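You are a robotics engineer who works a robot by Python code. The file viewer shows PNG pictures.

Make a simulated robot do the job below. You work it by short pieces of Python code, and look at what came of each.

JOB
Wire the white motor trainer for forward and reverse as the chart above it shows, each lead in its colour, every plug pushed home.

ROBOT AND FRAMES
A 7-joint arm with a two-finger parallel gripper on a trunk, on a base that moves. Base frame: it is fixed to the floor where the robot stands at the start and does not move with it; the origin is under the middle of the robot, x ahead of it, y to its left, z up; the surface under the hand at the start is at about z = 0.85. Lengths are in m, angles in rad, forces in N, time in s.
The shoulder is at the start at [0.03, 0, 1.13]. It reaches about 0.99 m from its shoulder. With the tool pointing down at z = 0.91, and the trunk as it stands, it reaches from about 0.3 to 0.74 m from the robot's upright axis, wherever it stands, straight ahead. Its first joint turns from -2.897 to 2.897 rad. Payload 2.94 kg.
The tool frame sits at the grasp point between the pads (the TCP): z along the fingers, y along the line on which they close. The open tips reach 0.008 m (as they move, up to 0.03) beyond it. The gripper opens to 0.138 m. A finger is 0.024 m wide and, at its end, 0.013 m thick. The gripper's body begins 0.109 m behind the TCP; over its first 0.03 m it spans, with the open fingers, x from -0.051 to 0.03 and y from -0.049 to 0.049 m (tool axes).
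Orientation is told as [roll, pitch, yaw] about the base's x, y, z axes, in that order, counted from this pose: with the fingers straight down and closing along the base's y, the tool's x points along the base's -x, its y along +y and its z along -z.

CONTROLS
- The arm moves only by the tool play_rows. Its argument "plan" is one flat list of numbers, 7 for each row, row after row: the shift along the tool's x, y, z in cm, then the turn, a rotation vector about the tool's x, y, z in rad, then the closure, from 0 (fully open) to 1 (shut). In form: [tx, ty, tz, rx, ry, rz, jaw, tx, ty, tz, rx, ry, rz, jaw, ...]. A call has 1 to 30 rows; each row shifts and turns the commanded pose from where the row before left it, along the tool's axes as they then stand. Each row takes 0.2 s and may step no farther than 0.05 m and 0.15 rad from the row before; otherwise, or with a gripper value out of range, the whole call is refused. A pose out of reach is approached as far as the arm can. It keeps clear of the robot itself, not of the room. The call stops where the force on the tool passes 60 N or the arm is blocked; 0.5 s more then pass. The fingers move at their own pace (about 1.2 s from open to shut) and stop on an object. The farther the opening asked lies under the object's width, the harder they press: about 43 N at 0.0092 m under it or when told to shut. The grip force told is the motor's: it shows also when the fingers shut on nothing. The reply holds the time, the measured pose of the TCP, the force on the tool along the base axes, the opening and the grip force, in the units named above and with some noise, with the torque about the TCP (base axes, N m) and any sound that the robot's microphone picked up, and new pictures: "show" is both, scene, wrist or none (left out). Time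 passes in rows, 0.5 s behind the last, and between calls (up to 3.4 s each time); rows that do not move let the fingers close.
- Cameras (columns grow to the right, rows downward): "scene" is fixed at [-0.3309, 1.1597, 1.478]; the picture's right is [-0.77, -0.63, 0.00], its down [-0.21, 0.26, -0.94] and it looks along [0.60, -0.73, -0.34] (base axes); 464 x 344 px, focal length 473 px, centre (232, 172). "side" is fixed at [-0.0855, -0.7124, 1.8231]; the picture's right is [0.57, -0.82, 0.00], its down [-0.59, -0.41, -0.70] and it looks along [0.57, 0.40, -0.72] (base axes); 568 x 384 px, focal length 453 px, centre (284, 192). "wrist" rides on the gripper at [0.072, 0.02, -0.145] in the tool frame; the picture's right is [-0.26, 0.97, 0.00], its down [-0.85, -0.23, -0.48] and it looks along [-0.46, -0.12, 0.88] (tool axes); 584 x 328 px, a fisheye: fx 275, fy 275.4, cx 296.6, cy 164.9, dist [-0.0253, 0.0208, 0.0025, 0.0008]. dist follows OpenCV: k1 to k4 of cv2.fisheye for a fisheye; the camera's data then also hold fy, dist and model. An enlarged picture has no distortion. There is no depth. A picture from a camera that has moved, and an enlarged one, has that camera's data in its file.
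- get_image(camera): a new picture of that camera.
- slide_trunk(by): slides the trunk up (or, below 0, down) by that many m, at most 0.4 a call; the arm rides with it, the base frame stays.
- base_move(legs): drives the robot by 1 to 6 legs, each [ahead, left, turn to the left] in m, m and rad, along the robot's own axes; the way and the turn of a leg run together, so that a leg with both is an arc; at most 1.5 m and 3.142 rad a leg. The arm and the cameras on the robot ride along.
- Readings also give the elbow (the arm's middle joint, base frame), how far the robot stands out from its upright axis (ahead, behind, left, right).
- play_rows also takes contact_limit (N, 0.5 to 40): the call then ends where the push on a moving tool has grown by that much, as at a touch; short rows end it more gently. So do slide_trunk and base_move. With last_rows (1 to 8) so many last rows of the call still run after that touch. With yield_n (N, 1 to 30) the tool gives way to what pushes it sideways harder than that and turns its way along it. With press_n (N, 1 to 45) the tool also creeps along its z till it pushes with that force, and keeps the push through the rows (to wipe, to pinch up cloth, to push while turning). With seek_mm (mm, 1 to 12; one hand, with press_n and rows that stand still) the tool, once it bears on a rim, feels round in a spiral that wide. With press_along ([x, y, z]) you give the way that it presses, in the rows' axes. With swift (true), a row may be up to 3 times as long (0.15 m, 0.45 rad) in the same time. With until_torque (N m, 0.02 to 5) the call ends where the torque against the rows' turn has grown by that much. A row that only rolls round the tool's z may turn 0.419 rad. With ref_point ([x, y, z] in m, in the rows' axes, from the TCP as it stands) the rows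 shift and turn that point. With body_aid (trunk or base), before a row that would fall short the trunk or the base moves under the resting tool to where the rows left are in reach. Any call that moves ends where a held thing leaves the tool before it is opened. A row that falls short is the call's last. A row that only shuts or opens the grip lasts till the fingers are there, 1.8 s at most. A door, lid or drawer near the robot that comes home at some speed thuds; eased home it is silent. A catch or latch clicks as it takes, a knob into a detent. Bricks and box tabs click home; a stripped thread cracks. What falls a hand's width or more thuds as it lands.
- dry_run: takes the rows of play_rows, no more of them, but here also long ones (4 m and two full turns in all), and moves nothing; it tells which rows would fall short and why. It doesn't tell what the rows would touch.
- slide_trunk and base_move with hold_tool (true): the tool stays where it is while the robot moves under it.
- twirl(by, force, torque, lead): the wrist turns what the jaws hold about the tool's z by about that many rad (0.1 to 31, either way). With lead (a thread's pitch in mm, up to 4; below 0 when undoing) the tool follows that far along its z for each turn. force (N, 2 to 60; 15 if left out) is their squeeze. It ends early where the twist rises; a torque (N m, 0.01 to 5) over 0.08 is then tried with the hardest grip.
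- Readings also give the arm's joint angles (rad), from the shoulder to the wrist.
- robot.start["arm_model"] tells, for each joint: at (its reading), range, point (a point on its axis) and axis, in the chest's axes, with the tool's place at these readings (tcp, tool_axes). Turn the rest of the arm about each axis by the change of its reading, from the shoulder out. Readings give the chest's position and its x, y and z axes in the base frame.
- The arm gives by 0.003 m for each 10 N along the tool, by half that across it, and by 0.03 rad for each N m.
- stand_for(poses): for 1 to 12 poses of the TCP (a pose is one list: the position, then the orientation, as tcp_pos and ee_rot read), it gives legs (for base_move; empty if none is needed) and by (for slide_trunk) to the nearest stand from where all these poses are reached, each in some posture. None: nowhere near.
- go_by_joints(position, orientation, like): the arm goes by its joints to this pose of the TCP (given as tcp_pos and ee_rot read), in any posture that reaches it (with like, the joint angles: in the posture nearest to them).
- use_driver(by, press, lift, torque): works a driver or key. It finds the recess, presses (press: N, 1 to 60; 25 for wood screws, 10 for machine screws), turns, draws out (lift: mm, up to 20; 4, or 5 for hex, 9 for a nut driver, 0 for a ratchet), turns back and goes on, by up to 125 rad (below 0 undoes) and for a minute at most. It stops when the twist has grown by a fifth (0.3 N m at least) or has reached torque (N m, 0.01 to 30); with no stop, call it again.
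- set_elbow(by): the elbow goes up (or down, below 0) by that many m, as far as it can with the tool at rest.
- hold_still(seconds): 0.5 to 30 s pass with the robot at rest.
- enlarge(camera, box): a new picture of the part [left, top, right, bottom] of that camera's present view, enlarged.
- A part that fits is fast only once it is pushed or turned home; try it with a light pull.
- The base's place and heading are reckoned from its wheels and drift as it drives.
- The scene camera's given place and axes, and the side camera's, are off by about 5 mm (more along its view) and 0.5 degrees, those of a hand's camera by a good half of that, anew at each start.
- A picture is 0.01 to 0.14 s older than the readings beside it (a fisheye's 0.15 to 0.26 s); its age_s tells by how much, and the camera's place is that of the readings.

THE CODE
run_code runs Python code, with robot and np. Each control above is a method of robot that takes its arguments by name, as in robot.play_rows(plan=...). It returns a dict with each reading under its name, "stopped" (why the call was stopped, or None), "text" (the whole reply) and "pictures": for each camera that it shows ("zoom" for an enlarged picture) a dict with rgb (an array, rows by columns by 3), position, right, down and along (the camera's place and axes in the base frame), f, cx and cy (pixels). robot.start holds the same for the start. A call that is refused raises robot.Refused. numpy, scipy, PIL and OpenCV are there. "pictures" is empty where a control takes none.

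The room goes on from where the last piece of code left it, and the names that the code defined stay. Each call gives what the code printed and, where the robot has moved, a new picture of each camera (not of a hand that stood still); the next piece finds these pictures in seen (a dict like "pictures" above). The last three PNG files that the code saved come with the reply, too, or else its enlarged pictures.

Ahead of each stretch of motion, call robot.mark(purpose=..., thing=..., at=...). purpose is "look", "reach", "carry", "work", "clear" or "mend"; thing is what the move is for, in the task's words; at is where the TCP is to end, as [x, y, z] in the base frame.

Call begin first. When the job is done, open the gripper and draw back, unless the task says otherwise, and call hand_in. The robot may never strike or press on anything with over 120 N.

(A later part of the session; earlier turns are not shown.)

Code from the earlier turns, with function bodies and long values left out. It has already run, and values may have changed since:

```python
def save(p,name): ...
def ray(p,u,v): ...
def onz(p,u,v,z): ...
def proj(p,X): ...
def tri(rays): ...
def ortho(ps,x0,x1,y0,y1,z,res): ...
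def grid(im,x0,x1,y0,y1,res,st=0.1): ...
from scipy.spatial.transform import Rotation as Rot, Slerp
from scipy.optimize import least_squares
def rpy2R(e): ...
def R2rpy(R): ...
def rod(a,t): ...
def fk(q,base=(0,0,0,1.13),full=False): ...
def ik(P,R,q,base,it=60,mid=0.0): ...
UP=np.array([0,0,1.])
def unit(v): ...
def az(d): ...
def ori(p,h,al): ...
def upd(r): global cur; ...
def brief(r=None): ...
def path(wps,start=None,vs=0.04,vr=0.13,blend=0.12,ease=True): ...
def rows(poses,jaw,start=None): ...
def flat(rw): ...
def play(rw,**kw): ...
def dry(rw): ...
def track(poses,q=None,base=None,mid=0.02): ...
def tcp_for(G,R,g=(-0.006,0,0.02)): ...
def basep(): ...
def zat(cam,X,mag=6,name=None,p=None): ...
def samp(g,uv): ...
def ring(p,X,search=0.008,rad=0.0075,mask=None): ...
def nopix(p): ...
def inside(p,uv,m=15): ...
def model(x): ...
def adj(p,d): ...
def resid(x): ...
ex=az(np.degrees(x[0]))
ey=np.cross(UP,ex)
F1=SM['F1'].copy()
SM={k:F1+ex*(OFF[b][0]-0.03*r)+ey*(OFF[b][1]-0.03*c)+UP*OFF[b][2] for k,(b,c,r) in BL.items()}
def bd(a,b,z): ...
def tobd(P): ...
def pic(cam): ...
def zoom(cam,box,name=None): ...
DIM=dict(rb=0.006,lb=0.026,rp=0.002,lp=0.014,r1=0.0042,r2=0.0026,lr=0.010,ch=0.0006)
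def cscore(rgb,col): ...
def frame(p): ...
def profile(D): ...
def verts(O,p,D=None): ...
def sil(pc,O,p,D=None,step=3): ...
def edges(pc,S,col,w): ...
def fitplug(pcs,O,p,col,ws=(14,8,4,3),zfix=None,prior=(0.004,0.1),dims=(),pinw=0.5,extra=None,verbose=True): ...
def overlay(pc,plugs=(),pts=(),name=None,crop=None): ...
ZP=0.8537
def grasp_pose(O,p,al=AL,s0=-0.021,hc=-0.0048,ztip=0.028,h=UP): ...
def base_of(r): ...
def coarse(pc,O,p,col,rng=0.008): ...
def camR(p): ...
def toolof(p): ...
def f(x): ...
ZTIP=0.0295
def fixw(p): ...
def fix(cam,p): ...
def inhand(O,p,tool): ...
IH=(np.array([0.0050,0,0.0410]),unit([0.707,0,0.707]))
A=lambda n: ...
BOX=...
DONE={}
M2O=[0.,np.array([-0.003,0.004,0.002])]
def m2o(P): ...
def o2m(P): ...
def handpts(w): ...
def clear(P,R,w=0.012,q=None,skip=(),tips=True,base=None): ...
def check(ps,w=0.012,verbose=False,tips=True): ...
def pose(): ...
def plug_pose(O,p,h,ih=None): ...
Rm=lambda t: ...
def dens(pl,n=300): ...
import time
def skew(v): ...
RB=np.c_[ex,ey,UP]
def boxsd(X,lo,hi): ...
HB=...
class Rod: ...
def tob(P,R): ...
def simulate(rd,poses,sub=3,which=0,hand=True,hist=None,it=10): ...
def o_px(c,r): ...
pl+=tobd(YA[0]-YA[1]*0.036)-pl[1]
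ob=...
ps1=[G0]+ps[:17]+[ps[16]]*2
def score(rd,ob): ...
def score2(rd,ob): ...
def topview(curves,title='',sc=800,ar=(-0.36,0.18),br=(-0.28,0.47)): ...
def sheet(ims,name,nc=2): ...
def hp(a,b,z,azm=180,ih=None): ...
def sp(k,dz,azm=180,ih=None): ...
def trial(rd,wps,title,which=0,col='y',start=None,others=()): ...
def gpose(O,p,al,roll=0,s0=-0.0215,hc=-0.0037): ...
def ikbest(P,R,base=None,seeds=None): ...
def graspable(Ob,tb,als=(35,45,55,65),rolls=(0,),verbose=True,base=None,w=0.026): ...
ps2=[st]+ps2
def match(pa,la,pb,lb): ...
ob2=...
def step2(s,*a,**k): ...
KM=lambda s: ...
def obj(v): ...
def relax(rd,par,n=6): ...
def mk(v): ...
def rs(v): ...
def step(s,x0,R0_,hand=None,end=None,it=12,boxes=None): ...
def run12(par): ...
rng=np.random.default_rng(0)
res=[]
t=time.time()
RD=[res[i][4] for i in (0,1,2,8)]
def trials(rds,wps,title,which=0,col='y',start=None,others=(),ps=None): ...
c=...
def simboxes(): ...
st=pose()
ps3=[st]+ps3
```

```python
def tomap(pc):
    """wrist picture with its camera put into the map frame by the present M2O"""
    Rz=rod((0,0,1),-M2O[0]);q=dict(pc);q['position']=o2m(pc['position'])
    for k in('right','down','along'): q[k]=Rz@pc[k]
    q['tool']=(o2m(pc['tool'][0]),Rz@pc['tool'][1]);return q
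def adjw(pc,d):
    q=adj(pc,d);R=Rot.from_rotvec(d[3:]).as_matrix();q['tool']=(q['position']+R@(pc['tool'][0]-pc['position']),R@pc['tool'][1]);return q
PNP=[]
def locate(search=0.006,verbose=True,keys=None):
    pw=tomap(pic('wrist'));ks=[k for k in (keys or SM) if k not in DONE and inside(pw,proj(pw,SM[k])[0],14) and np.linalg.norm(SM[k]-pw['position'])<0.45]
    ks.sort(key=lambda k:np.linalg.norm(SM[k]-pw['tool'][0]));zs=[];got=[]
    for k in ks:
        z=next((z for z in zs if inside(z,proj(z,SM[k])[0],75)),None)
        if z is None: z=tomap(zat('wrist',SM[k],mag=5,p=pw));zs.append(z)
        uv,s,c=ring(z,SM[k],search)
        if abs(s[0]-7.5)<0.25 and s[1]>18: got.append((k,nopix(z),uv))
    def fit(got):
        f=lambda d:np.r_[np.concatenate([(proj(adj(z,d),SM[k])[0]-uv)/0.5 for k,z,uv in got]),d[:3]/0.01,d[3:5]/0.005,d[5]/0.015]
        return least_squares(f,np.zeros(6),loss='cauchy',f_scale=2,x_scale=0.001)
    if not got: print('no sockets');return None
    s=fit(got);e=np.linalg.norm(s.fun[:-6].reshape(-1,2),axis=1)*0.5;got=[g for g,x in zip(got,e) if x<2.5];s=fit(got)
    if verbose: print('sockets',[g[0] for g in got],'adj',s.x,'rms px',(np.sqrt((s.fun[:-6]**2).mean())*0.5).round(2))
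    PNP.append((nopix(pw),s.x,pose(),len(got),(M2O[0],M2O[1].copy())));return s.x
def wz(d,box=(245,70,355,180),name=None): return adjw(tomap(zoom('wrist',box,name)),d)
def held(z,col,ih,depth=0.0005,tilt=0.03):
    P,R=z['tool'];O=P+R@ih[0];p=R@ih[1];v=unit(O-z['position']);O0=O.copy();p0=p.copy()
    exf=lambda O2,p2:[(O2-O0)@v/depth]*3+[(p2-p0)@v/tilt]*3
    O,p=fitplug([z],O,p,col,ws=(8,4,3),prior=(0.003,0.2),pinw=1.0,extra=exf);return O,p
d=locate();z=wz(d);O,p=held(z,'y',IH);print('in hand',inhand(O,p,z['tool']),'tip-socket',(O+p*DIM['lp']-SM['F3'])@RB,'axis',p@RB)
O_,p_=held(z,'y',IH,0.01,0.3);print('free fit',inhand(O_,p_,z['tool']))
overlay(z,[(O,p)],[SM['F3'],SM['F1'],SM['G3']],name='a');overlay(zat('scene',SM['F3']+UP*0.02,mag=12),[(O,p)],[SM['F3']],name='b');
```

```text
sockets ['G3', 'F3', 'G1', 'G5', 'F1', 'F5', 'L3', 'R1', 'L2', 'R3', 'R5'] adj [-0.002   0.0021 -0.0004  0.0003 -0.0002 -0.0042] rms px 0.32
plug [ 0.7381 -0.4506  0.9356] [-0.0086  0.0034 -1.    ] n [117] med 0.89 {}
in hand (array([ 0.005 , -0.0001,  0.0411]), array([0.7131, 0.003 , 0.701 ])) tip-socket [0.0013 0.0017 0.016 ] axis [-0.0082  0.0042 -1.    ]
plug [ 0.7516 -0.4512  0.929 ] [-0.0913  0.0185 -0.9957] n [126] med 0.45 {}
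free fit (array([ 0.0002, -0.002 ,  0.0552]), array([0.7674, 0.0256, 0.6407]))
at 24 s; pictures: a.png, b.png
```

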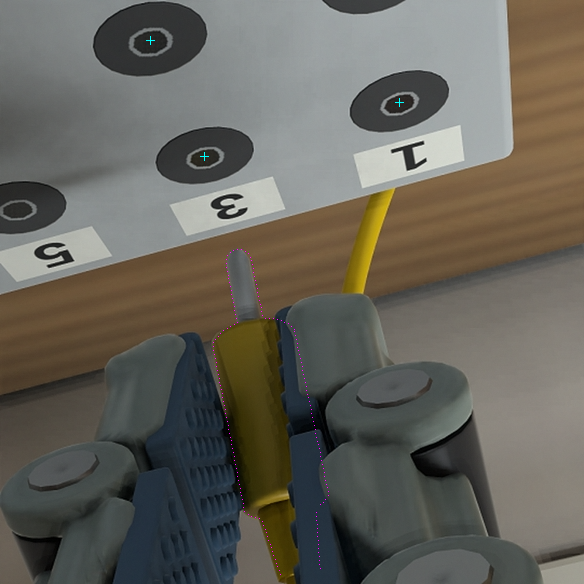

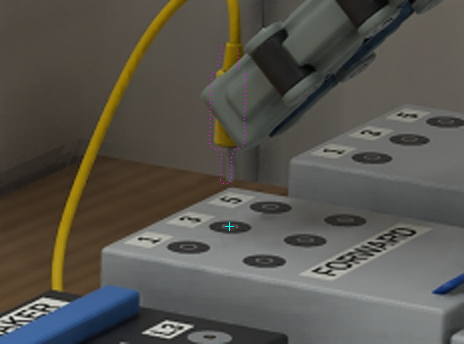

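```python
def hit(o,X,box):
    lo=np.array(box[::2]);hi=np.array(box[1::2]);d=X-o;d=np.where(np.abs(d)<1e-9,1e-9,d);t1=(lo-o)/d;t2=(hi-o)/d
    a=np.minimum(t1,t2).max(1);b=np.maximum(t1,t2).min(1);return (a<b)&(a<0.997)&(b>0)
_sil=sil
def sil(pc,O,p,D=None,step=3):
    S=_sil(pc,O,p,D,step)
    if 'occ' in pc and S:
        P,R,w=pc['occ'];V=verts(O,p,D);X=(np.array([V[s[0]][s[1]]*(1-s[3])+V[s[0]][s[2]]*s[3] for s in S])-P)@R;o=(pc['position']-P)@R;m=np.zeros(len(S),bool)
        sg=np.sign(o[1]);y=sorted([sg*(w/2-0.001),sg*(w/2+0.018)])
        m|=hit(o,X,(-0.013,0.013,y[0],y[1],-0.05,0.031))
        S=[s for s,k in zip(S,m) if not k]
    return S
def held(z,col,ih,depth=0.0007,tilt=0.04,others=(),ws=(8,4,3,2)):
    P,R=z['tool'];O=P+R@ih[0];p=R@ih[1];v=unit(O-z['position']);O0=O.copy();p0=p.copy()
    for q in [z,*others]: q['occ']=(P,R,0.012)
    exf=lambda O2,p2:[(O2-O0)@v/depth]*2+[(p2-p0)@v/tilt]*2
    return fitplug([z,*others],O,p,col,ws=ws,prior=(0.003,0.2),pinw=1.0,extra=exf)
zs=zat('scene',SM['F3']+UP*0.02)
for kw in (dict(),dict(depth=0.01,tilt=0.3),dict(depth=0.01,tilt=0.3,others=[zs])):
    O,p=held(z,'y',IH,**kw);print('in hand',inhand(O,p,z['tool']),'tip-socket',(O+p*DIM['lp']-SM['F3'])@RB,'axis',p@RB)
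overlay(z,[(O,p)],[SM['F3'],SM['F1'],SM['G3']],name='a');overlay(zat('scene',SM['F3']+UP*0.02,mag=16),[(O,p)],[SM['F3']],name='b');
```

```text
plug [ 0.7519 -0.4512  0.9289] [-0.0876  0.0183 -0.996 ] n [118] med 0.35 {}
in hand (array([ 0.0002, -0.002 ,  0.0555]), array([0.765 , 0.025 , 0.6436])) tip-socket [0.0138 0.0001 0.0093] axis [-0.0854  0.0265 -0.996 ]
plug [ 0.752  -0.4512  0.9288] [-0.0949  0.0192 -0.9953] n [115] med 0.35 {}
in hand (array([ 0.0001, -0.002 ,  0.0556]), array([0.7696, 0.0266, 0.638 ])) tip-socket [0.0139 0.0001 0.0092] axis [-0.0927  0.0282 -0.9953]
plug [ 0.7368 -0.4504  0.9362] [ 0.021  -0.0249 -0.9995] n [106, 13] med 0.6 {}
in hand (array([0.0056, 0.0002, 0.0397]), array([ 0.6937, -0.0278,  0.7197])) tip-socket [0.0003 0.0016 0.0166] axis [ 0.0186 -0.0268 -0.9995]
at 24 s; pictures: a.png, b.png
```

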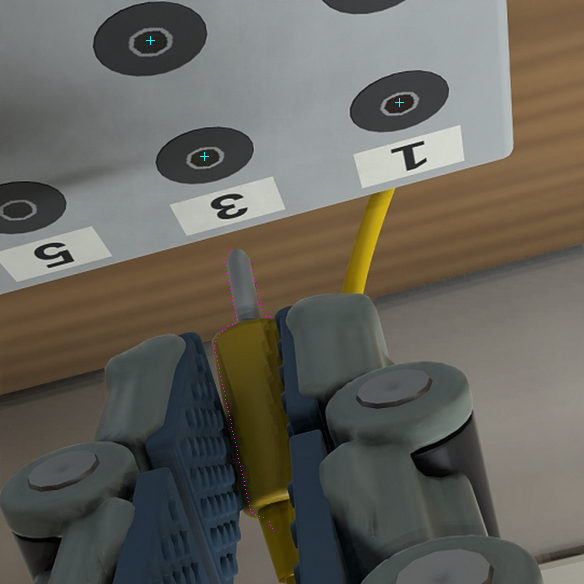

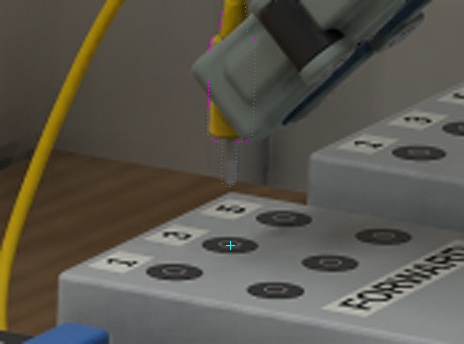

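```python
DIM['lb']=0.026
IH=(np.array([0.0055,0.0,0.040]),unit([0.707,0,0.707]))
def shift(tool,vs,jaw=1):
    """rows for a list of successive shifts given in board axes (m); tool = map-frame tool pose"""
    return np.array([np.r_[100*tool[1].T@(RB@np.array(v,float)),0,0,0,jaw] for v in vs])
robot.mark(purpose='work',thing='yellow lead, first plug into FORWARD 3',at=list(map(float,pose()[0]-UP*0.03)))
play(shift(z['tool'],[(-0.0003,-0.0014,-0.007),(0,-0.0002,-0.007)]));brief()
d=locate();z=wz(d);zs=zat('scene',SM['F3']+UP*0.01)
O,p=held(z,'y',IH,depth=0.002,tilt=0.05,others=[zs]);print('in hand',inhand(O,p,z['tool']),'tip-socket',(O+p*DIM['lp']-SM['F3'])@RB,'axis',p@RB)
overlay(wz(d,(265,90,325,150)),[(O,p)],[SM['F3']],name='a');overlay(zat('scene',SM['F3']+UP*0.01,mag=20),[(O,p)],[SM['F3']],name='b');
```

```text
t 25.0 tcp [ 0.7108 -0.452   0.954 ] rot [ 0.002 -0.786  0.093] F [0.1, 0.2, -0.3] w 0.012 gf 42.7 
 q [-0.178, 0.84, -0.88, 1.857, 1.929, 0.799, -1.871] stop None
sockets ['G3', 'F3', 'G5', 'G1', 'F5', 'F1', 'L3', 'R1', 'L2', 'R3', 'L1', 'R5'] adj [-0.0021  0.0017  0.0012  0.0002  0.0003 -0.0032] rms px 0.39
plug [ 0.7351 -0.4514  0.9221] [-0.0089  0.0043 -1.    ] n [123, 12] med 0.42 {}
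in hand (array([0.0059, 0.0002, 0.0389]), array([0.7123, 0.0036, 0.7018])) tip-socket [-0.0018  0.0012  0.0025] axis [-0.0085  0.0051 -1.    ]
at 25 s; pictures: scene, wrist, side, a.png, b.png
```

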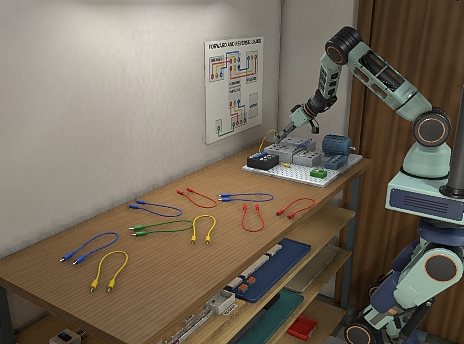

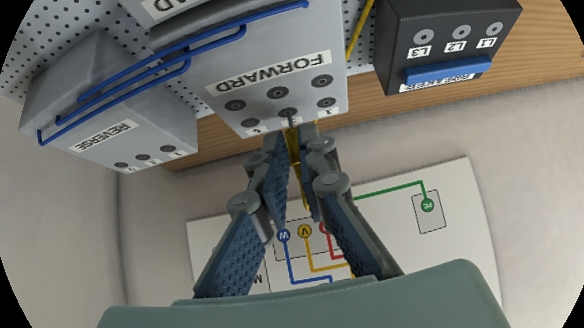

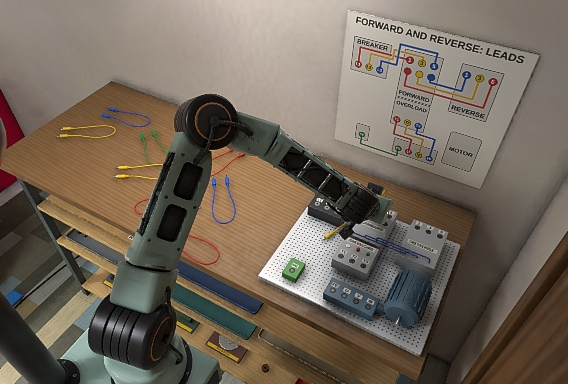

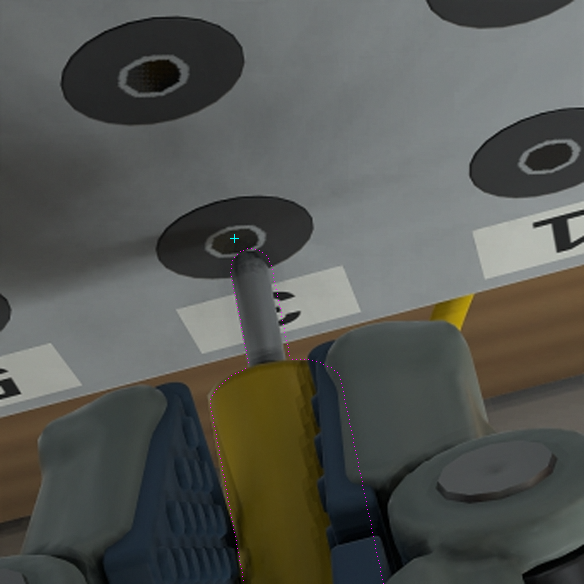

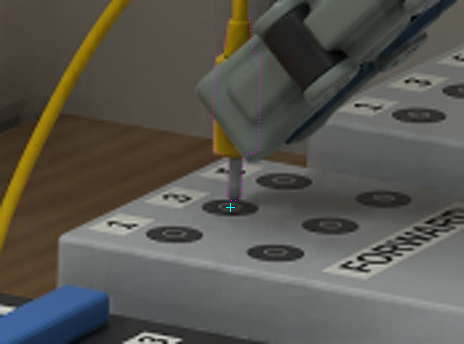

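```python
for pw,dd,fkp,n,_ in PNP:
    t=adjw(pw,dd)['tool'];print(tobd(t[0]),tobd(o2m(fkp[0])),Rot.from_matrix(t[1]@fkp[1].T).as_rotvec(),tobd(t[0]+t[1]@(IH[0]+IH[1]*DIM['lp']))-tobd(SM['F3']))
```

```text
[-0.0241 -0.0282  0.9682] [-0.0225 -0.0304  0.9689] [-0.0005 -0.0011 -0.0026] [0.0003 0.0018 0.0164]
[-0.025  -0.0291  0.9538] [-0.0232 -0.0313  0.9534] [ 0.0003  0.0014 -0.0016] [-0.0006  0.0009  0.002 ]
at 25 s; pictures: none, as the robot has not moved
```

```python
IH=(np.array([0.0058,0.0001,0.0392]),unit([0.707,0,0.707]))
r=play(shift(z['tool'],[(0.0015,-0.0012,-0.0005),(0,0,-0.002),(0,0,-0.002),(0,0,-0.002),(0,0,-0.002)]),contact_limit=8);brief()
d=locate();z=wz(d);print('tip by IH',tobd(z['tool'][0]+z['tool'][1]@(IH[0]+IH[1]*DIM['lp']))-tobd(SM['F3']))
overlay(wz(d,(265,90,325,150)),[(z['tool'][0]+z['tool'][1]@IH[0],z['tool'][1]@IH[1])],[SM['F3']],name='a');overlay(zat('scene',SM['F3']+UP*0.01,mag=20),[],[SM['F3']],name='b');
```

```text
t 26.3 tcp [ 0.7131 -0.4518  0.9481] rot [ 0.    -0.791  0.093] F [1.4, -0.7, 1.8] w 0.012 gf 43.0 
 q [-0.171, 0.855, -0.873, 1.855, 1.953, 0.803, -1.89] stop None
sockets ['G3', 'F3', 'G5', 'G1', 'F5', 'F1', 'L3', 'R1', 'L2', 'R3', 'L1', 'R5'] adj [-0.0014  0.0014  0.0004  0.0002 -0.0001 -0.0035] rms px 0.28
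tip by IH [ 0.0003  0.0001 -0.0041]
at 26 s; pictures: scene, wrist, side, a.png, b.png
```

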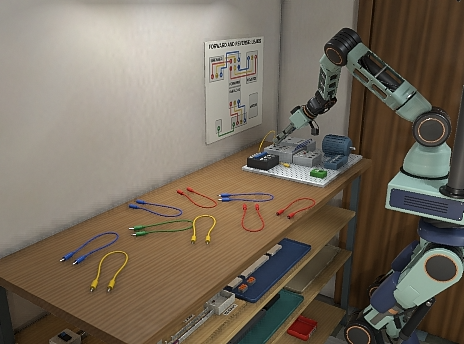

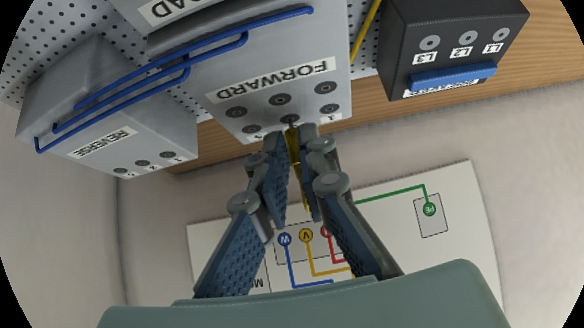

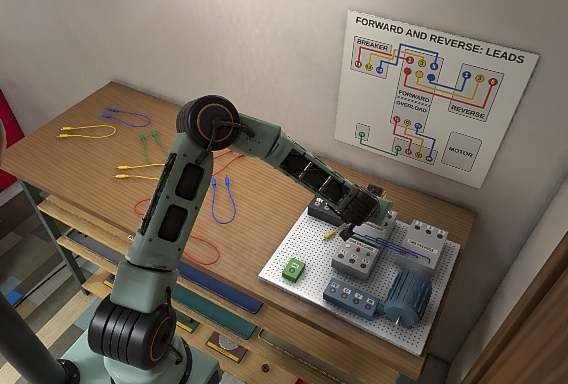

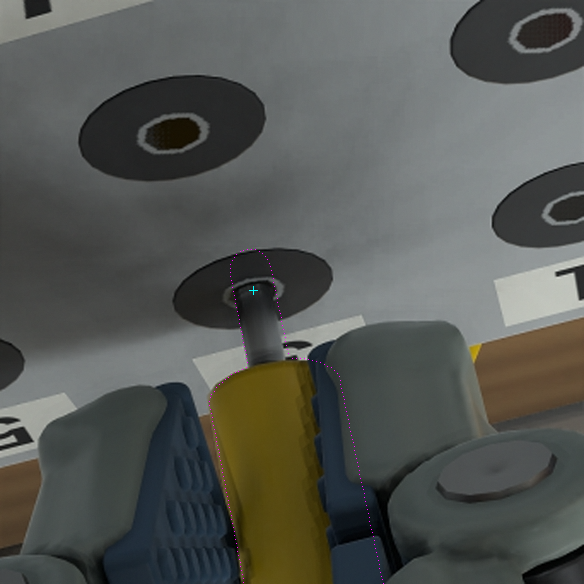

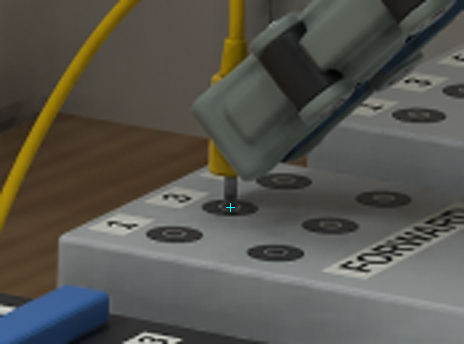

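```python
r=play(shift(z['tool'],[(0,0,-0.002)]*8),contact_limit=20);print(r['text'])
d=locate();z=wz(d);print('face by IH',tobd(z['tool'][0]+z['tool'][1]@IH[0])-tobd(SM['F3']))
overlay(wz(d,(265,90,325,150)),[(z['tool'][0]+z['tool'][1]@IH[0],z['tool'][1]@IH[1])],[SM['F3']],name='a');overlay(zat('scene',SM['F3']+UP*0.01,mag=20),[],[SM['F3']],name='b');
```

```text
clock: 28.1
tcp_pos: [0.712, -0.4521, 0.9379]
ee_rot: [-0.003, -0.802, 0.095]
ft_force: [0.1, -0.6, 13.6]
moment: [-0.05, -0.26, 0.01]
grip_width: 0.012
grasp_force: 42.9
joint angles: [-0.164, 0.878, -0.859, 1.861, 2.005, 0.812, -1.934]
elbow: [0.3581, -0.2461, 1.3453]
joints allow a turn about the tool's z of: [6.283, -1.92]
trunk travel left (down, up): [-0.35, 0.103]
robot x, y, heading: [0.0412, -0.3066, 0.124]
stands out: [0.678, 0.283, 0.283, 0.283]
chest position: [0.0403, -0.3039, 1.131]
chest axes: [[0.9929, 0.1188, 0.0014], [-0.1188, 0.9929, -0.0004], [-0.0014, 0.0002, 1.0]]
heard: snap
sockets ['G3', 'G5', 'G1', 'F5', 'F1', 'R1', 'L3', 'L2', 'R3', 'L1', 'R5'] adj [-0.0019  0.0029  0.0006  0.0006  0.0019 -0.0044] rms px 0.27
face by IH [ 0.0002  0.0002 -0.0005]
at 28 s; pictures: scene, wrist, side, a.png, b.png
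```

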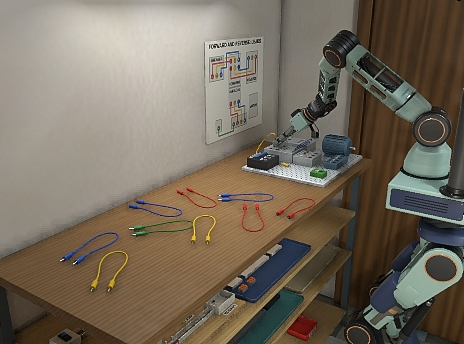

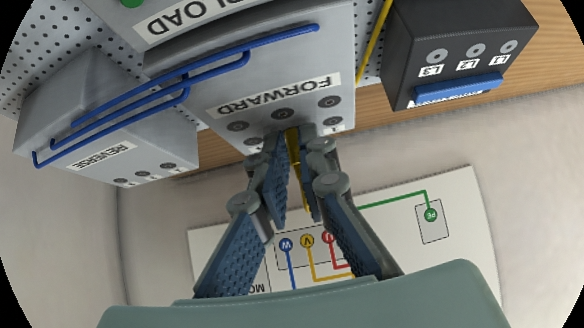

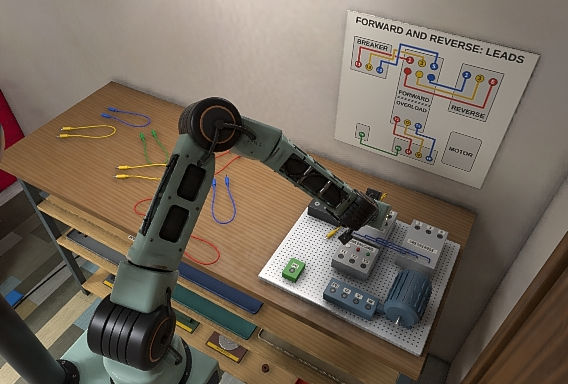

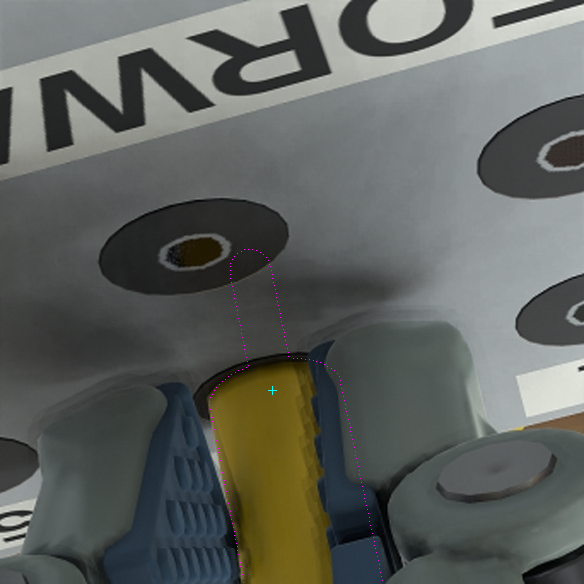

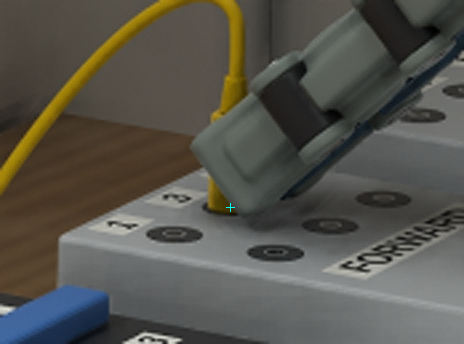

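```python
r=play(shift(z['tool'],[(0,0,0.004),(0,0,0.0035),(0,0,0),(0,0,0)]));print(r['text'][:200])
d=locate();z=wz(d);print('face by IH',tobd(z['tool'][0]+z['tool'][1]@IH[0])-tobd(SM['F3']))
overlay(wz(d,(265,90,325,150)),[(SM['F3'],-UP)],[SM['F3']],name='a');
zc=zat('side',bd(-0.14,0.08,0.87),name='b');zs=zat('scene',bd(-0.14,0.08,0.87),name='c')
```

```text
clock: 29.1
tcp_pos: [0.7125, -0.452, 0.9382]
ee_rot: [-0.003, -0.788, 0.093]
ft_force: [1.8, -2.1, 0.2]
mean force: [1.52, -2.48, 0.44]
moment: [-0.11, -0.04, -0.02]
grip_width: 0.012
grasp_force: 42
sockets ['G3', 'G5', 'G1', 'F5', 'F1', 'R1', 'L3', 'R3', 'L2', 'R5', 'L1'] adj [-0.0022  0.0032  0.0013  0.0006  0.0002 -0.0033] rms px 0.34
face by IH [ 0.0003  0.0002 -0.0005]
at 29 s; pictures: scene, wrist, side, a.png, b.png, c.png
```

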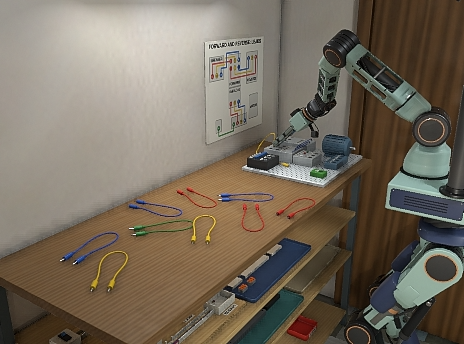

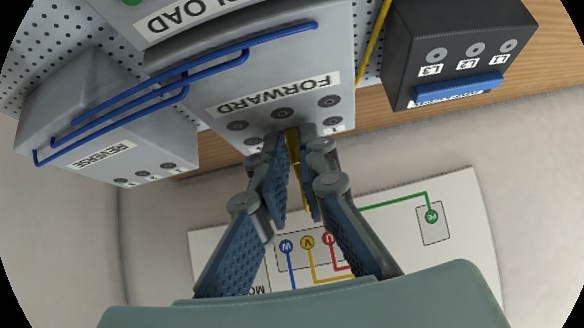

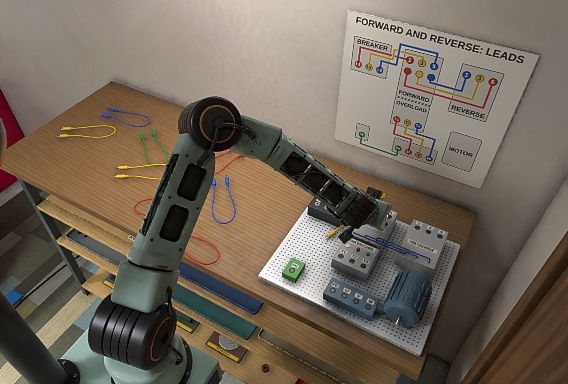

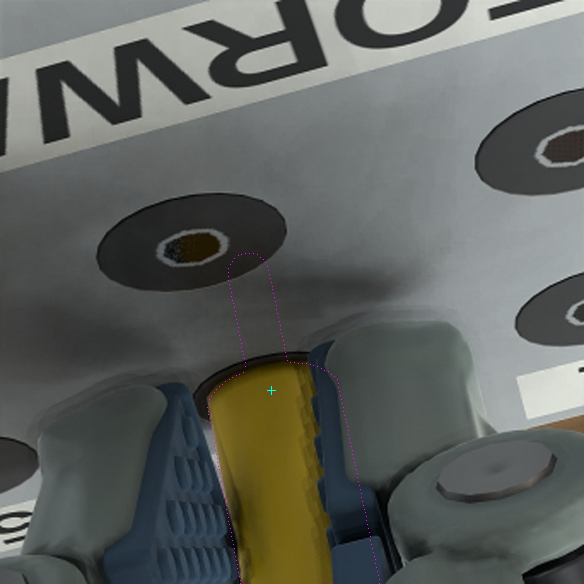

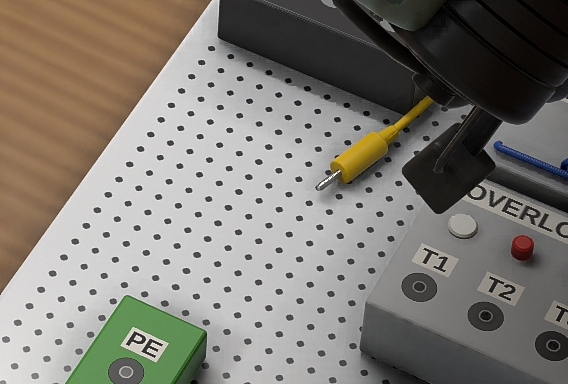

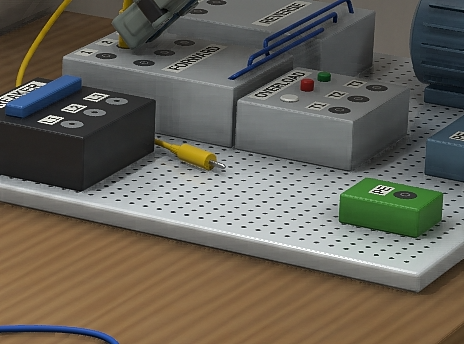

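```python
r=play(shift(z['tool'],[(0,0,0.002),(0,0,0),(0,0,0)]));print(r['text'][:160])
d=locate();z=wz(d);print('face by IH',tobd(z['tool'][0]+z['tool'][1]@IH[0])-tobd(SM['F3']))
def twoview(pa,ta,ba,pb,tb,bb,col,show=True):
    tip=tri([ray(pa,*ta),ray(pb,*tb)]);bk=tri([ray(pa,*ba),ray(pb,*bb)]);p=unit(tip[0]-bk[0])
    O,p=fitplug([pa,pb],(tip[0]+bk[0])/2+p*0.011,p,col,ws=(4,3,2));print('bd',tobd(O),'az',np.degrees(np.arctan2(p@ey,p@ex)).round(1),'el',np.degrees(np.arcsin(p[2])).round(1),tip[1][0].__round__(4))
    return O,p
P2=twoview(zc,(316,188),(396,128),zs,(225,170),(163,144),'y')
DONE['F3']='y'
graspable(tobd(P2[0]),RB.T@P2[1],als=(40,45,50,55,60));
```

```text
clock: 29.8
tcp_pos: [0.7142, -0.4526, 0.9378]
ee_rot: [0.0, -0.784, 0.094]
ft_force: [0.6, -0.9, -1.6]
mean force: [0.5, -0.75, -1.66]
moment: [-0.06, -0.02, -
sockets ['G3', 'G5', 'G1', 'F5', 'F1', 'L3', 'R1', 'L2', 'R3', 'L1', 'R5'] adj [-0.0015  0.0017 -0.0003 -0.0005  0.0009 -0.0039] rms px 0.31
face by IH [ 0.0003  0.0002 -0.0005]
plug [ 0.6122 -0.3698  0.8678] [-0.976   0.2175 -0.0089] n [68, 38] med 0.32 {}
bd [-0.1163  0.064   0.8678] az 162.0 el -0.5 0.0006
   40 0 None (-0.0038, 'brk', (-0.012, 0.033, -0.002)) (-0.0038, 'brk')
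   45 0 None (-0.002, 'brk', (-0.012, 0.033, -0.002)) (-0.002, 'brk')
   50 0 None (-0.0001, 'brk', (-0.012, 0.033, -0.002)) (-0.0001, 'brk')
   55 0 None (0.0021, 'brk', (-0.012, 0.033, -0.002)) (0.0021, 'brk')
   60 0 [ 0.26  1.29 -0.    0.56  0.04  1.81  0.08] (0.0043, 'brk', (-0.012, 0.033, -0.002)) (0.0025, 'board')
at 30 s; pictures: scene, wrist, side, 201_zoom.png, 202_zoom.png, 203_zoom.png
```

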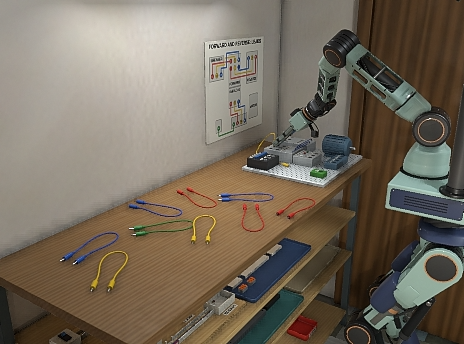

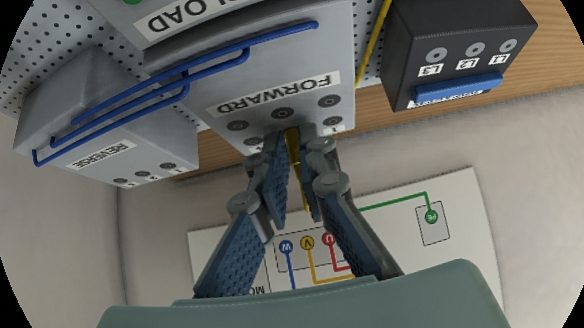

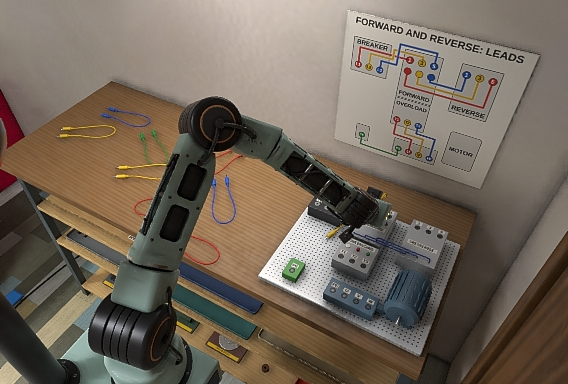

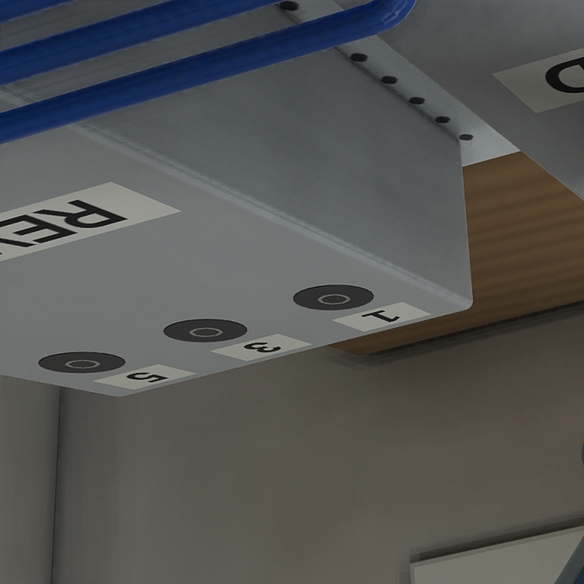

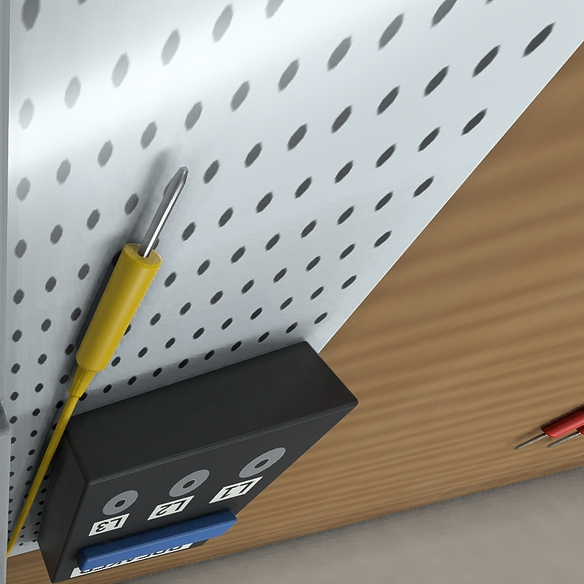

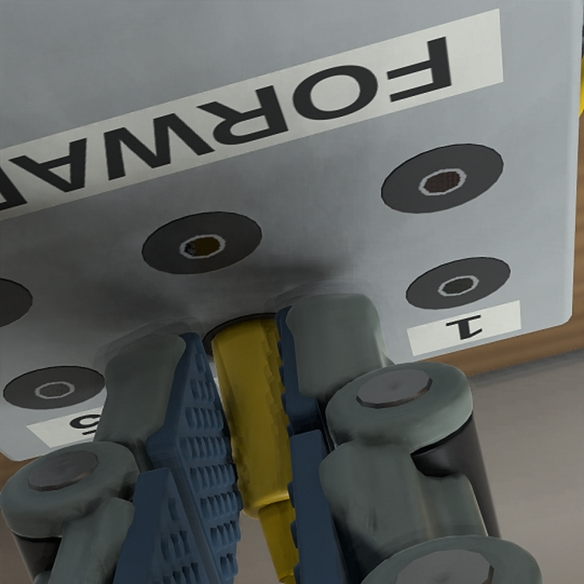

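```python
def handpts(w):
    o=[]
    for s in(-1,1):
        for z in np.arange(0.0295,-0.045,-0.0045):
            t=np.interp(z,[-0.045,-0.035,-0.02,-0.004,0.006,0.0295],[0.024,0.024,0.017,0.02,0.013,0.013]);xx=0.0118 if z>0.006 else 0.0135
            for x in(-xx,0,xx): o+=[(x,s*w/2,z,0),(x,s*(w/2+t),z,0)]
        for z in(-0.06,-0.08,-0.1): o+=[(x,s*(w/4+0.035),z,0) for x in(-0.012,0.012)]
    o+=[(x,y,z,0) for x in(-0.051,-0.025,0,0.03) for y in(-0.05,-0.025,0,0.025,0.05) for z in(-0.109,-0.135,-0.165)]
    o+=[(0.082,0.023,-0.16,0.028),(0,0,-0.2,0.045),(0,0,-0.272,0.055)]
    return np.array(o)
def reg(i=-1,yaw=True):
    """set the map->robot transform from a socket fix and the joint angles"""
    pw,dd,fkp,n,_=PNP[i];t=adjw(pw,dd)['tool']
    if yaw: M2O[0]=float(Rot.from_matrix(fkp[1]@t[1].T).as_rotvec()[2])
    M2O[1]=fkp[0]-F1-rod((0,0,1),M2O[0])@(t[0]-F1);print('M2O',round(M2O[0],4),M2O[1])
reg(2)
def gpose(O,p,al,roll=0,s0=None,hc=-0.0052,gap=0.003):
    p=unit(p);h=unit(UP-(UP@p)*p);h=rod(p,np.radians(roll))@h
    if s0 is None: s0=-gap-0.024*np.sin(np.radians(al))
    return grasp_pose(O,p,al,s0,hc,ZTIP,h)
def dm(p): return rod((0,0,1),M2O[0])@p
def jaw(w): return float(1-w/0.138)
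p2=unit(P2[1]*[1,1,0]);Pg,Rg=gpose(m2o(P2[0]),dm(p2),60);print(clear(Pg,Rg,0.022,skip=('board',)))
P,R=pose();sl=Slerp([0,1],Rot.from_matrix([R,Rg]));Rm=lambda t:sl(t).as_matrix()
Ppre=Pg+UP*0.04+dm(p2)*0.005
ps=path([(P-R[:,2]*0.04+UP*0.005,R),(m2o(bd(-0.09,0.01,0.99)),Rm(0.45)),(Ppre+UP*0.02,Rm(0.95)),(Ppre,Rg)]);check(ps,0.022,verbose=True)
rw=np.r_[[[0,0,0,0,0,0,jaw(0.022)]],rows(ps,jaw(0.022))];dry(rw)
```

```text
M2O 0.0014 [-0.0019  0.0014  0.002 ]
(-0.003, 'brk', (-0.014, 0.03, -0.011))
rows 13 ik 0.0001 q_end [ 0.05  1.36 -0.96  0.53  0.86  1.99 -0.15] max dq 0.26 min clear 0 (0.0045, 'plugF3', (-0.012, -0.011, 0.03)) end (0.0176, 'fwd', (-0.012, -0.024, 0.02))
[-0.18  0.82 -0.88  1.89  1.94  0.81 -1.91] (0.0045, 'plugF3', (-0.012, -0.011, 0.03))
[-0.21  0.76 -0.91  1.9   1.77  0.77 -1.76] (0.0177, 'plugF3', (-0.012, -0.011, 0.03))
[-0.25  0.73 -0.95  1.87  1.55  0.76 -1.53] (0.0325, 'plugF3', (-0.012, -0.011, 0.03))
[-0.29  0.75 -1.    1.8   1.32  0.81 -1.27] (0.0324, 'wires', (0.012, -0.024, 0.03))
[-0.33  0.78 -1.05  1.72  1.15  0.92 -1.06] (0.0312, 'wires', (0.012, -0.024, 0.03))
[-0.34  0.83 -1.09  1.63  1.04  1.04 -0.9 ] (0.0335, 'wires', (0.012, -0.024, 0.03))
[-0.32  0.89 -1.1   1.52  0.96  1.18 -0.77] (0.033, 'wires', (0.012, -0.024, 0.03))
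[-0.29  0.95 -1.09  1.4   0.9   1.32 -0.66] (0.0295, 'wires', (0.012, -0.024, 0.03))
[-0.24  1.02 -1.07  1.26  0.86  1.45 -0.55] (0.0233, 'wires', (-0.012, -0.024, 0.03))
[-0.18  1.1  -1.05  1.1   0.84  1.6  -0.45] (0.0223, 'wires', (-0.012, -0.024, 0.03))
[-0.11  1.18 -1.02  0.92  0.83  1.75 -0.35] (0.0225, 'fwd', (-0.012, -0.024, 0.03))
[-0.02  1.28 -0.98  0.69  0.84  1.91 -0.23] (0.0206, 'fwd', (-0.012, -0.024, 0.03))
[ 0.05  1.36 -0.96  0.53  0.86  1.99 -0.15] (0.0176, 'fwd', (-0.012, -0.024, 0.02))
every row is in reach
at 30 s; pictures: scene, wrist, side
```

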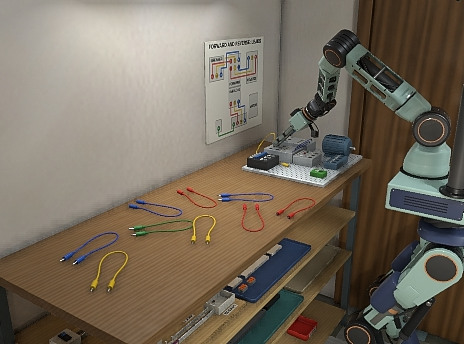

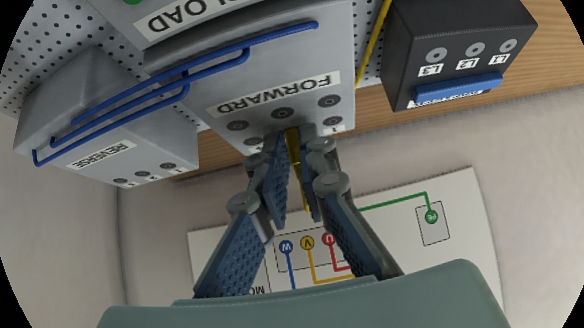

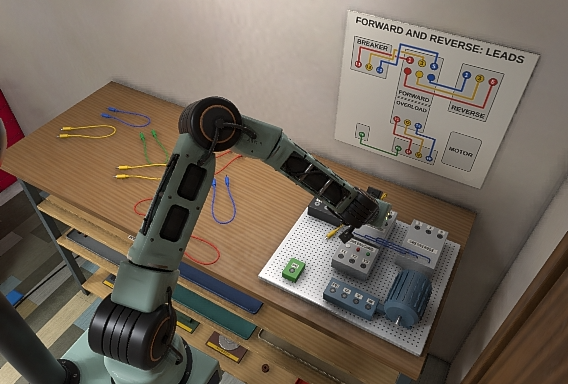

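```python
def yawed(O,p,dy,sp_=-0.02):
    p2=rod((0,0,1),np.radians(dy))@p;return O+p*sp_-p2*sp_,p2
for al in (55,60,63,66):
    for dy in (0,-8,-14,-20):
        O_,p_=yawed(m2o(P2[0]),dm(p2),dy);Pg,Rg=gpose(O_,p_,al);b=ikbest(Pg,Rg,seeds=[(0,0)]);print(al,dy,clear(Pg,Rg,0.021,skip=('board',)),b and b[2].round(2))
```

```text
55 0 (-0.0045, 'brk', (-0.014, 0.029, -0.011)) None
55 -8 (-0.0051, 'brk', (-0.014, 0.029, -0.011)) None
55 -14 (-0.0064, 'brk', (-0.014, 0.03, -0.007)) None
55 -20 (-0.0075, 'brk', (-0.014, 0.03, -0.007)) None
60 0 (-0.0028, 'brk', (-0.014, 0.029, -0.011)) [ 0.26  1.34 -0.    0.46  0.04  1.86  0.07]
60 -8 (-0.0036, 'brk', (-0.014, 0.03, -0.007)) [0.29 1.32 0.   0.51 0.09 1.83 0.18]
60 -14 (-0.0052, 'brk', (-0.014, 0.03, -0.007)) [0.31 1.29 0.   0.56 0.13 1.79 0.26]
60 -20 (-0.0064, 'brk', (-0.014, 0.03, -0.007)) [0.33 1.26 0.   0.63 0.18 1.75 0.34]
63 0 (-0.0017, 'brk', (-0.014, 0.029, -0.011)) [ 0.26  1.23 -0.    0.66  0.04  1.72  0.07]
63 -8 (-0.0027, 'brk', (-0.014, 0.03, -0.007)) [ 0.29  1.22 -0.01  0.69  0.09  1.7   0.18]
63 -14 (-0.0043, 'brk', (-0.014, 0.03, -0.007)) [ 0.31  1.2  -0.01  0.72  0.13  1.67  0.25]
63 -20 (-0.0056, 'brk', (-0.014, 0.03, -0.007)) [ 0.32  1.18 -0.01  0.77  0.17  1.64  0.33]
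66 0 (-0.0004, 'brk', (-0.014, 0.029, -0.011)) [ 0.26  1.15 -0.01  0.81  0.04  1.6   0.07]
66 -8 (-0.0017, 'brk', (-0.014, 0.03, -0.007)) [ 0.28  1.14 -0.01  0.83  0.09  1.59  0.17]
66 -14 (-0.0034, 'brk', (-0.014, 0.03, -0.007)) [ 0.3   1.13 -0.01  0.85  0.12  1.57  0.25]
66 -20 (-0.0047, 'brk', (-0.014, 0.03, -0.007)) [ 0.31  1.11 -0.02  0.88  0.16  1.54  0.33]
at 30 s; pictures: none, as the robot has not moved
```

```python
for al in (58,60,62,64):
    for dy in (8,13,18):
        O_,p_=yawed(m2o(P2[0]),dm(p2),dy);Pg,Rg=gpose(O_,p_,al);b=ikbest(Pg,Rg,seeds=[(0,0)]);print(al,dy,clear(Pg,Rg,0.021,skip=('board',)),b and b[2].round(2))
```

```text
58 8 (-0.0005, 'brk', (-0.014, 0.029, -0.011)) None
58 13 (-0.0001, 'brk', (-0.014, 0.028, -0.016)) None
58 18 (0.0018, 'brk', (-0.014, 0.028, -0.016)) None
60 8 (0.0003, 'brk', (-0.014, 0.029, -0.011)) [ 0.24  1.35 -0.    0.45 -0.02  1.87 -0.04]
60 13 (0.0008, 'brk', (-0.014, 0.028, -0.016)) [ 0.22  1.34 -0.    0.47 -0.05  1.86 -0.11]
60 18 (0.0028, 'brk', (-0.014, 0.028, -0.016)) [ 0.2   1.32 -0.01  0.5  -0.09  1.83 -0.18]
62 8 (0.0011, 'brk', (-0.014, 0.029, -0.011)) [ 0.24  1.27 -0.    0.6  -0.02  1.76 -0.04]
62 13 (0.002, 'brk', (-0.014, 0.028, -0.016)) [ 0.22  1.26 -0.    0.61 -0.05  1.76 -0.11]
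62 18 (0.004, 'brk', (-0.014, 0.028, -0.016)) [ 0.2   1.25 -0.    0.63 -0.08  1.74 -0.17]
64 8 (0.0019, 'brk', (-0.014, 0.029, -0.011)) [ 0.24  1.2  -0.    0.71 -0.02  1.68 -0.04]
64 13 (0.0033, 'brk', (-0.014, 0.028, -0.016)) [ 0.22  1.2   0.    0.72 -0.05  1.67 -0.1 ]
64 18 (0.0052, 'brk', (-0.014, 0.028, -0.016)) [ 0.21  1.19  0.    0.74 -0.08  1.66 -0.17]
at 30 s; pictures: none, as the robot has not moved
```

```python
O_,p_=yawed(m2o(P2[0]),dm(p2),16);Pg,Rg=gpose(O_,p_,62)
P,R=pose();sl=Slerp([0,1],Rot.from_matrix([R,Rg]));Rm=lambda t:sl(t).as_matrix()
Ppre=Pg+UP*0.03+p_*0.006
ps=path([(P-R[:,2]*0.04+UP*0.005,R),(m2o(bd(-0.09,0.01,0.99)),Rm(0.45)),(Ppre+UP*0.03,Rm(0.95)),(Ppre,Rg)]);check(ps,0.022)
robot.mark(purpose='clear',thing='yellow lead, first plug',at=list(map(float,ps[2][0])))
play([[0,0,0,0,0,0,jaw(0.022)]]);rw=rows(ps,jaw(0.022),(P,R))
robot.mark(purpose='reach',thing='yellow lead, second plug',at=list(map(float,Pg)))
play(rw);brief()
d=locate();za=wz(d,(245,100,355,210),'a');zc=zat('side',P2[0],name='b');zs=zat('scene',bd(-0.06,0.05,0.9),mag=5,name='c')
```

```text
rows 13 ik 0.0001 q_end [-0.07  1.33 -1.    0.69  0.76  1.87 -0.45] max dq 0.24 min clear 0 (0.0045, 'plugF3', (-0.012, -0.011, 0.03)) end (0.0167, 'fwd', (-0.012, -0.024, 0.016))
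t 33.5 tcp [ 0.6283 -0.373   0.9264] rot [0.005 0.491 0.069] F [1.3, 0.4, 0.6] w 0.0226 gf 0.1 
 q [-0.079, 1.319, -0.993, 0.707, 0.752, 1.859, -0.468] stop None
sockets ['L3', 'T1', 'T2', 'G5', 'T3', 'U', 'V', 'W', 'R5'] adj [ 0.002  -0.0015  0.0005 -0.0016  0.0033 -0.0018] rms px 0.16
at 33 s; pictures: scene, wrist, side, a.png, b.png, c.png
```

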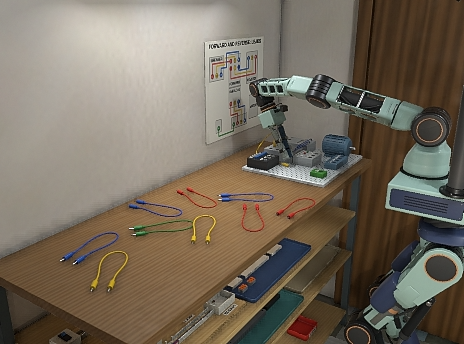

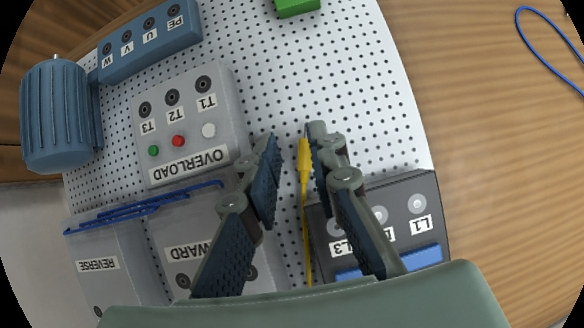

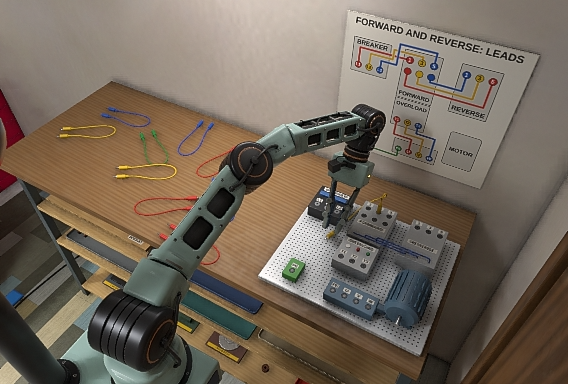

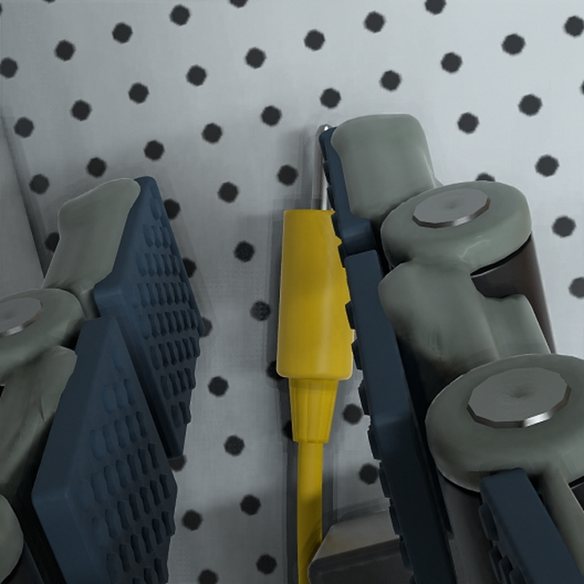

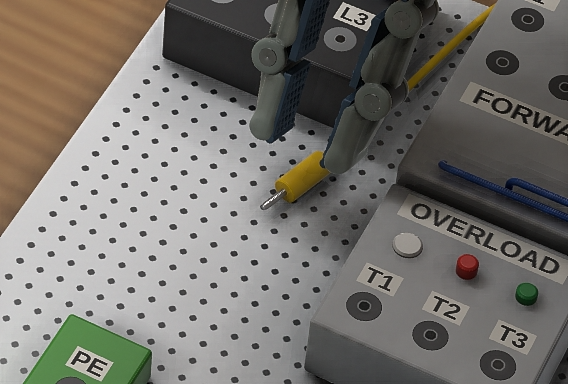

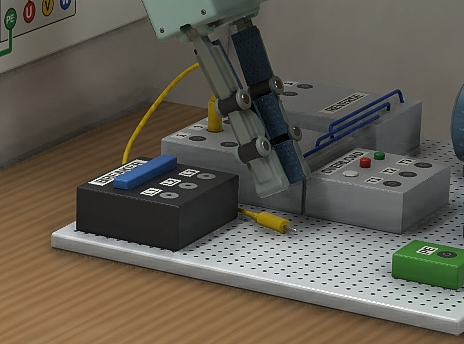

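```python
za['occ']=(*za['tool'],0.0226);zs=zat('scene',P2[0])
O,p=fitplug([za,zc,zs],coarse(za,*P2,'y',0.004),P2[1],'y',ws=(5,3,2),dims=('rb','lb'));print(tobd(O),O-P2[0])
O1,p1=fitplug([za],O,p,'y',ws=(3,2),prior=(0.02,0.3));print('free depth err',(O1-O)@unit(O-za['position']))
st=za['tool'];O_,p_=yawed(O,unit(p*[1,1,0]),16);Pg,Rg=gpose(O_,p_,62);print((Pg-st[0])@RB,Rot.from_matrix(Rg@st[1].T).as_rotvec())
ps=path([(Pg+UP*0.012+p_*0.003,Rg),(Pg+UP*0.002,Rg)],start=st,vs=0.012)
for P,R in ps: print(clear(m2o(P),rod((0,0,1),M2O[0])@R,0.0226,skip=('board',)))
play(rows(ps,jaw(0.022),st),contact_limit=5);brief()
d=locate();za=wz(d,(245,100,355,210),'a');print('remaining',(Pg-za['tool'][0])@RB);zat('scene',P2[0]+UP*0.02,mag=10,name='b');
```

```text
plug [ 0.6123 -0.3696  0.8676] [-0.9755  0.2197 -0.0115] n [112, 53, 37] med 0.36 {'rb': np.float64(5.69), 'lb': np.float64(25.83)}
[-0.1162  0.0642  0.8676] [ 0.0001  0.0002 -0.0001]
plug [ 0.6121 -0.3696  0.8655] [-0.9752  0.2214  0.0054] n [103] med 0.46 {}
free depth err 0.0021276269055136915
[ 0.0085  0.0008 -0.0306] [-0.0036 -0.0072 -0.0047]
(0.0135, 'fwd', (-0.014, -0.03, -0.002))
(0.01, 'fwd', (-0.014, -0.031, -0.007))
(0.0073, 'brk', (-0.014, 0.03, -0.011))
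(0.0042, 'brk', (-0.014, 0.029, -0.016))
t 35.1 tcp [ 0.6392 -0.37    0.8981] rot [-0.002  0.484  0.058] F [0.3, -0.3, 0.1] w 0.0226 gf 0.1 
 q [-0.042, 1.381, -0.967, 0.616, 0.771, 1.847, -0.412] stop None
sockets ['L3', 'T1', 'T2', 'G5', 'T3', 'V', 'W'] adj [-0.0001 -0.0019 -0.0006 -0.0021 -0.0015 -0.0008] rms px 0.25
remaining [-0.0015 -0.0019 -0.0025]
at 35 s; pictures: scene, wrist, side, a.png, b.png
```

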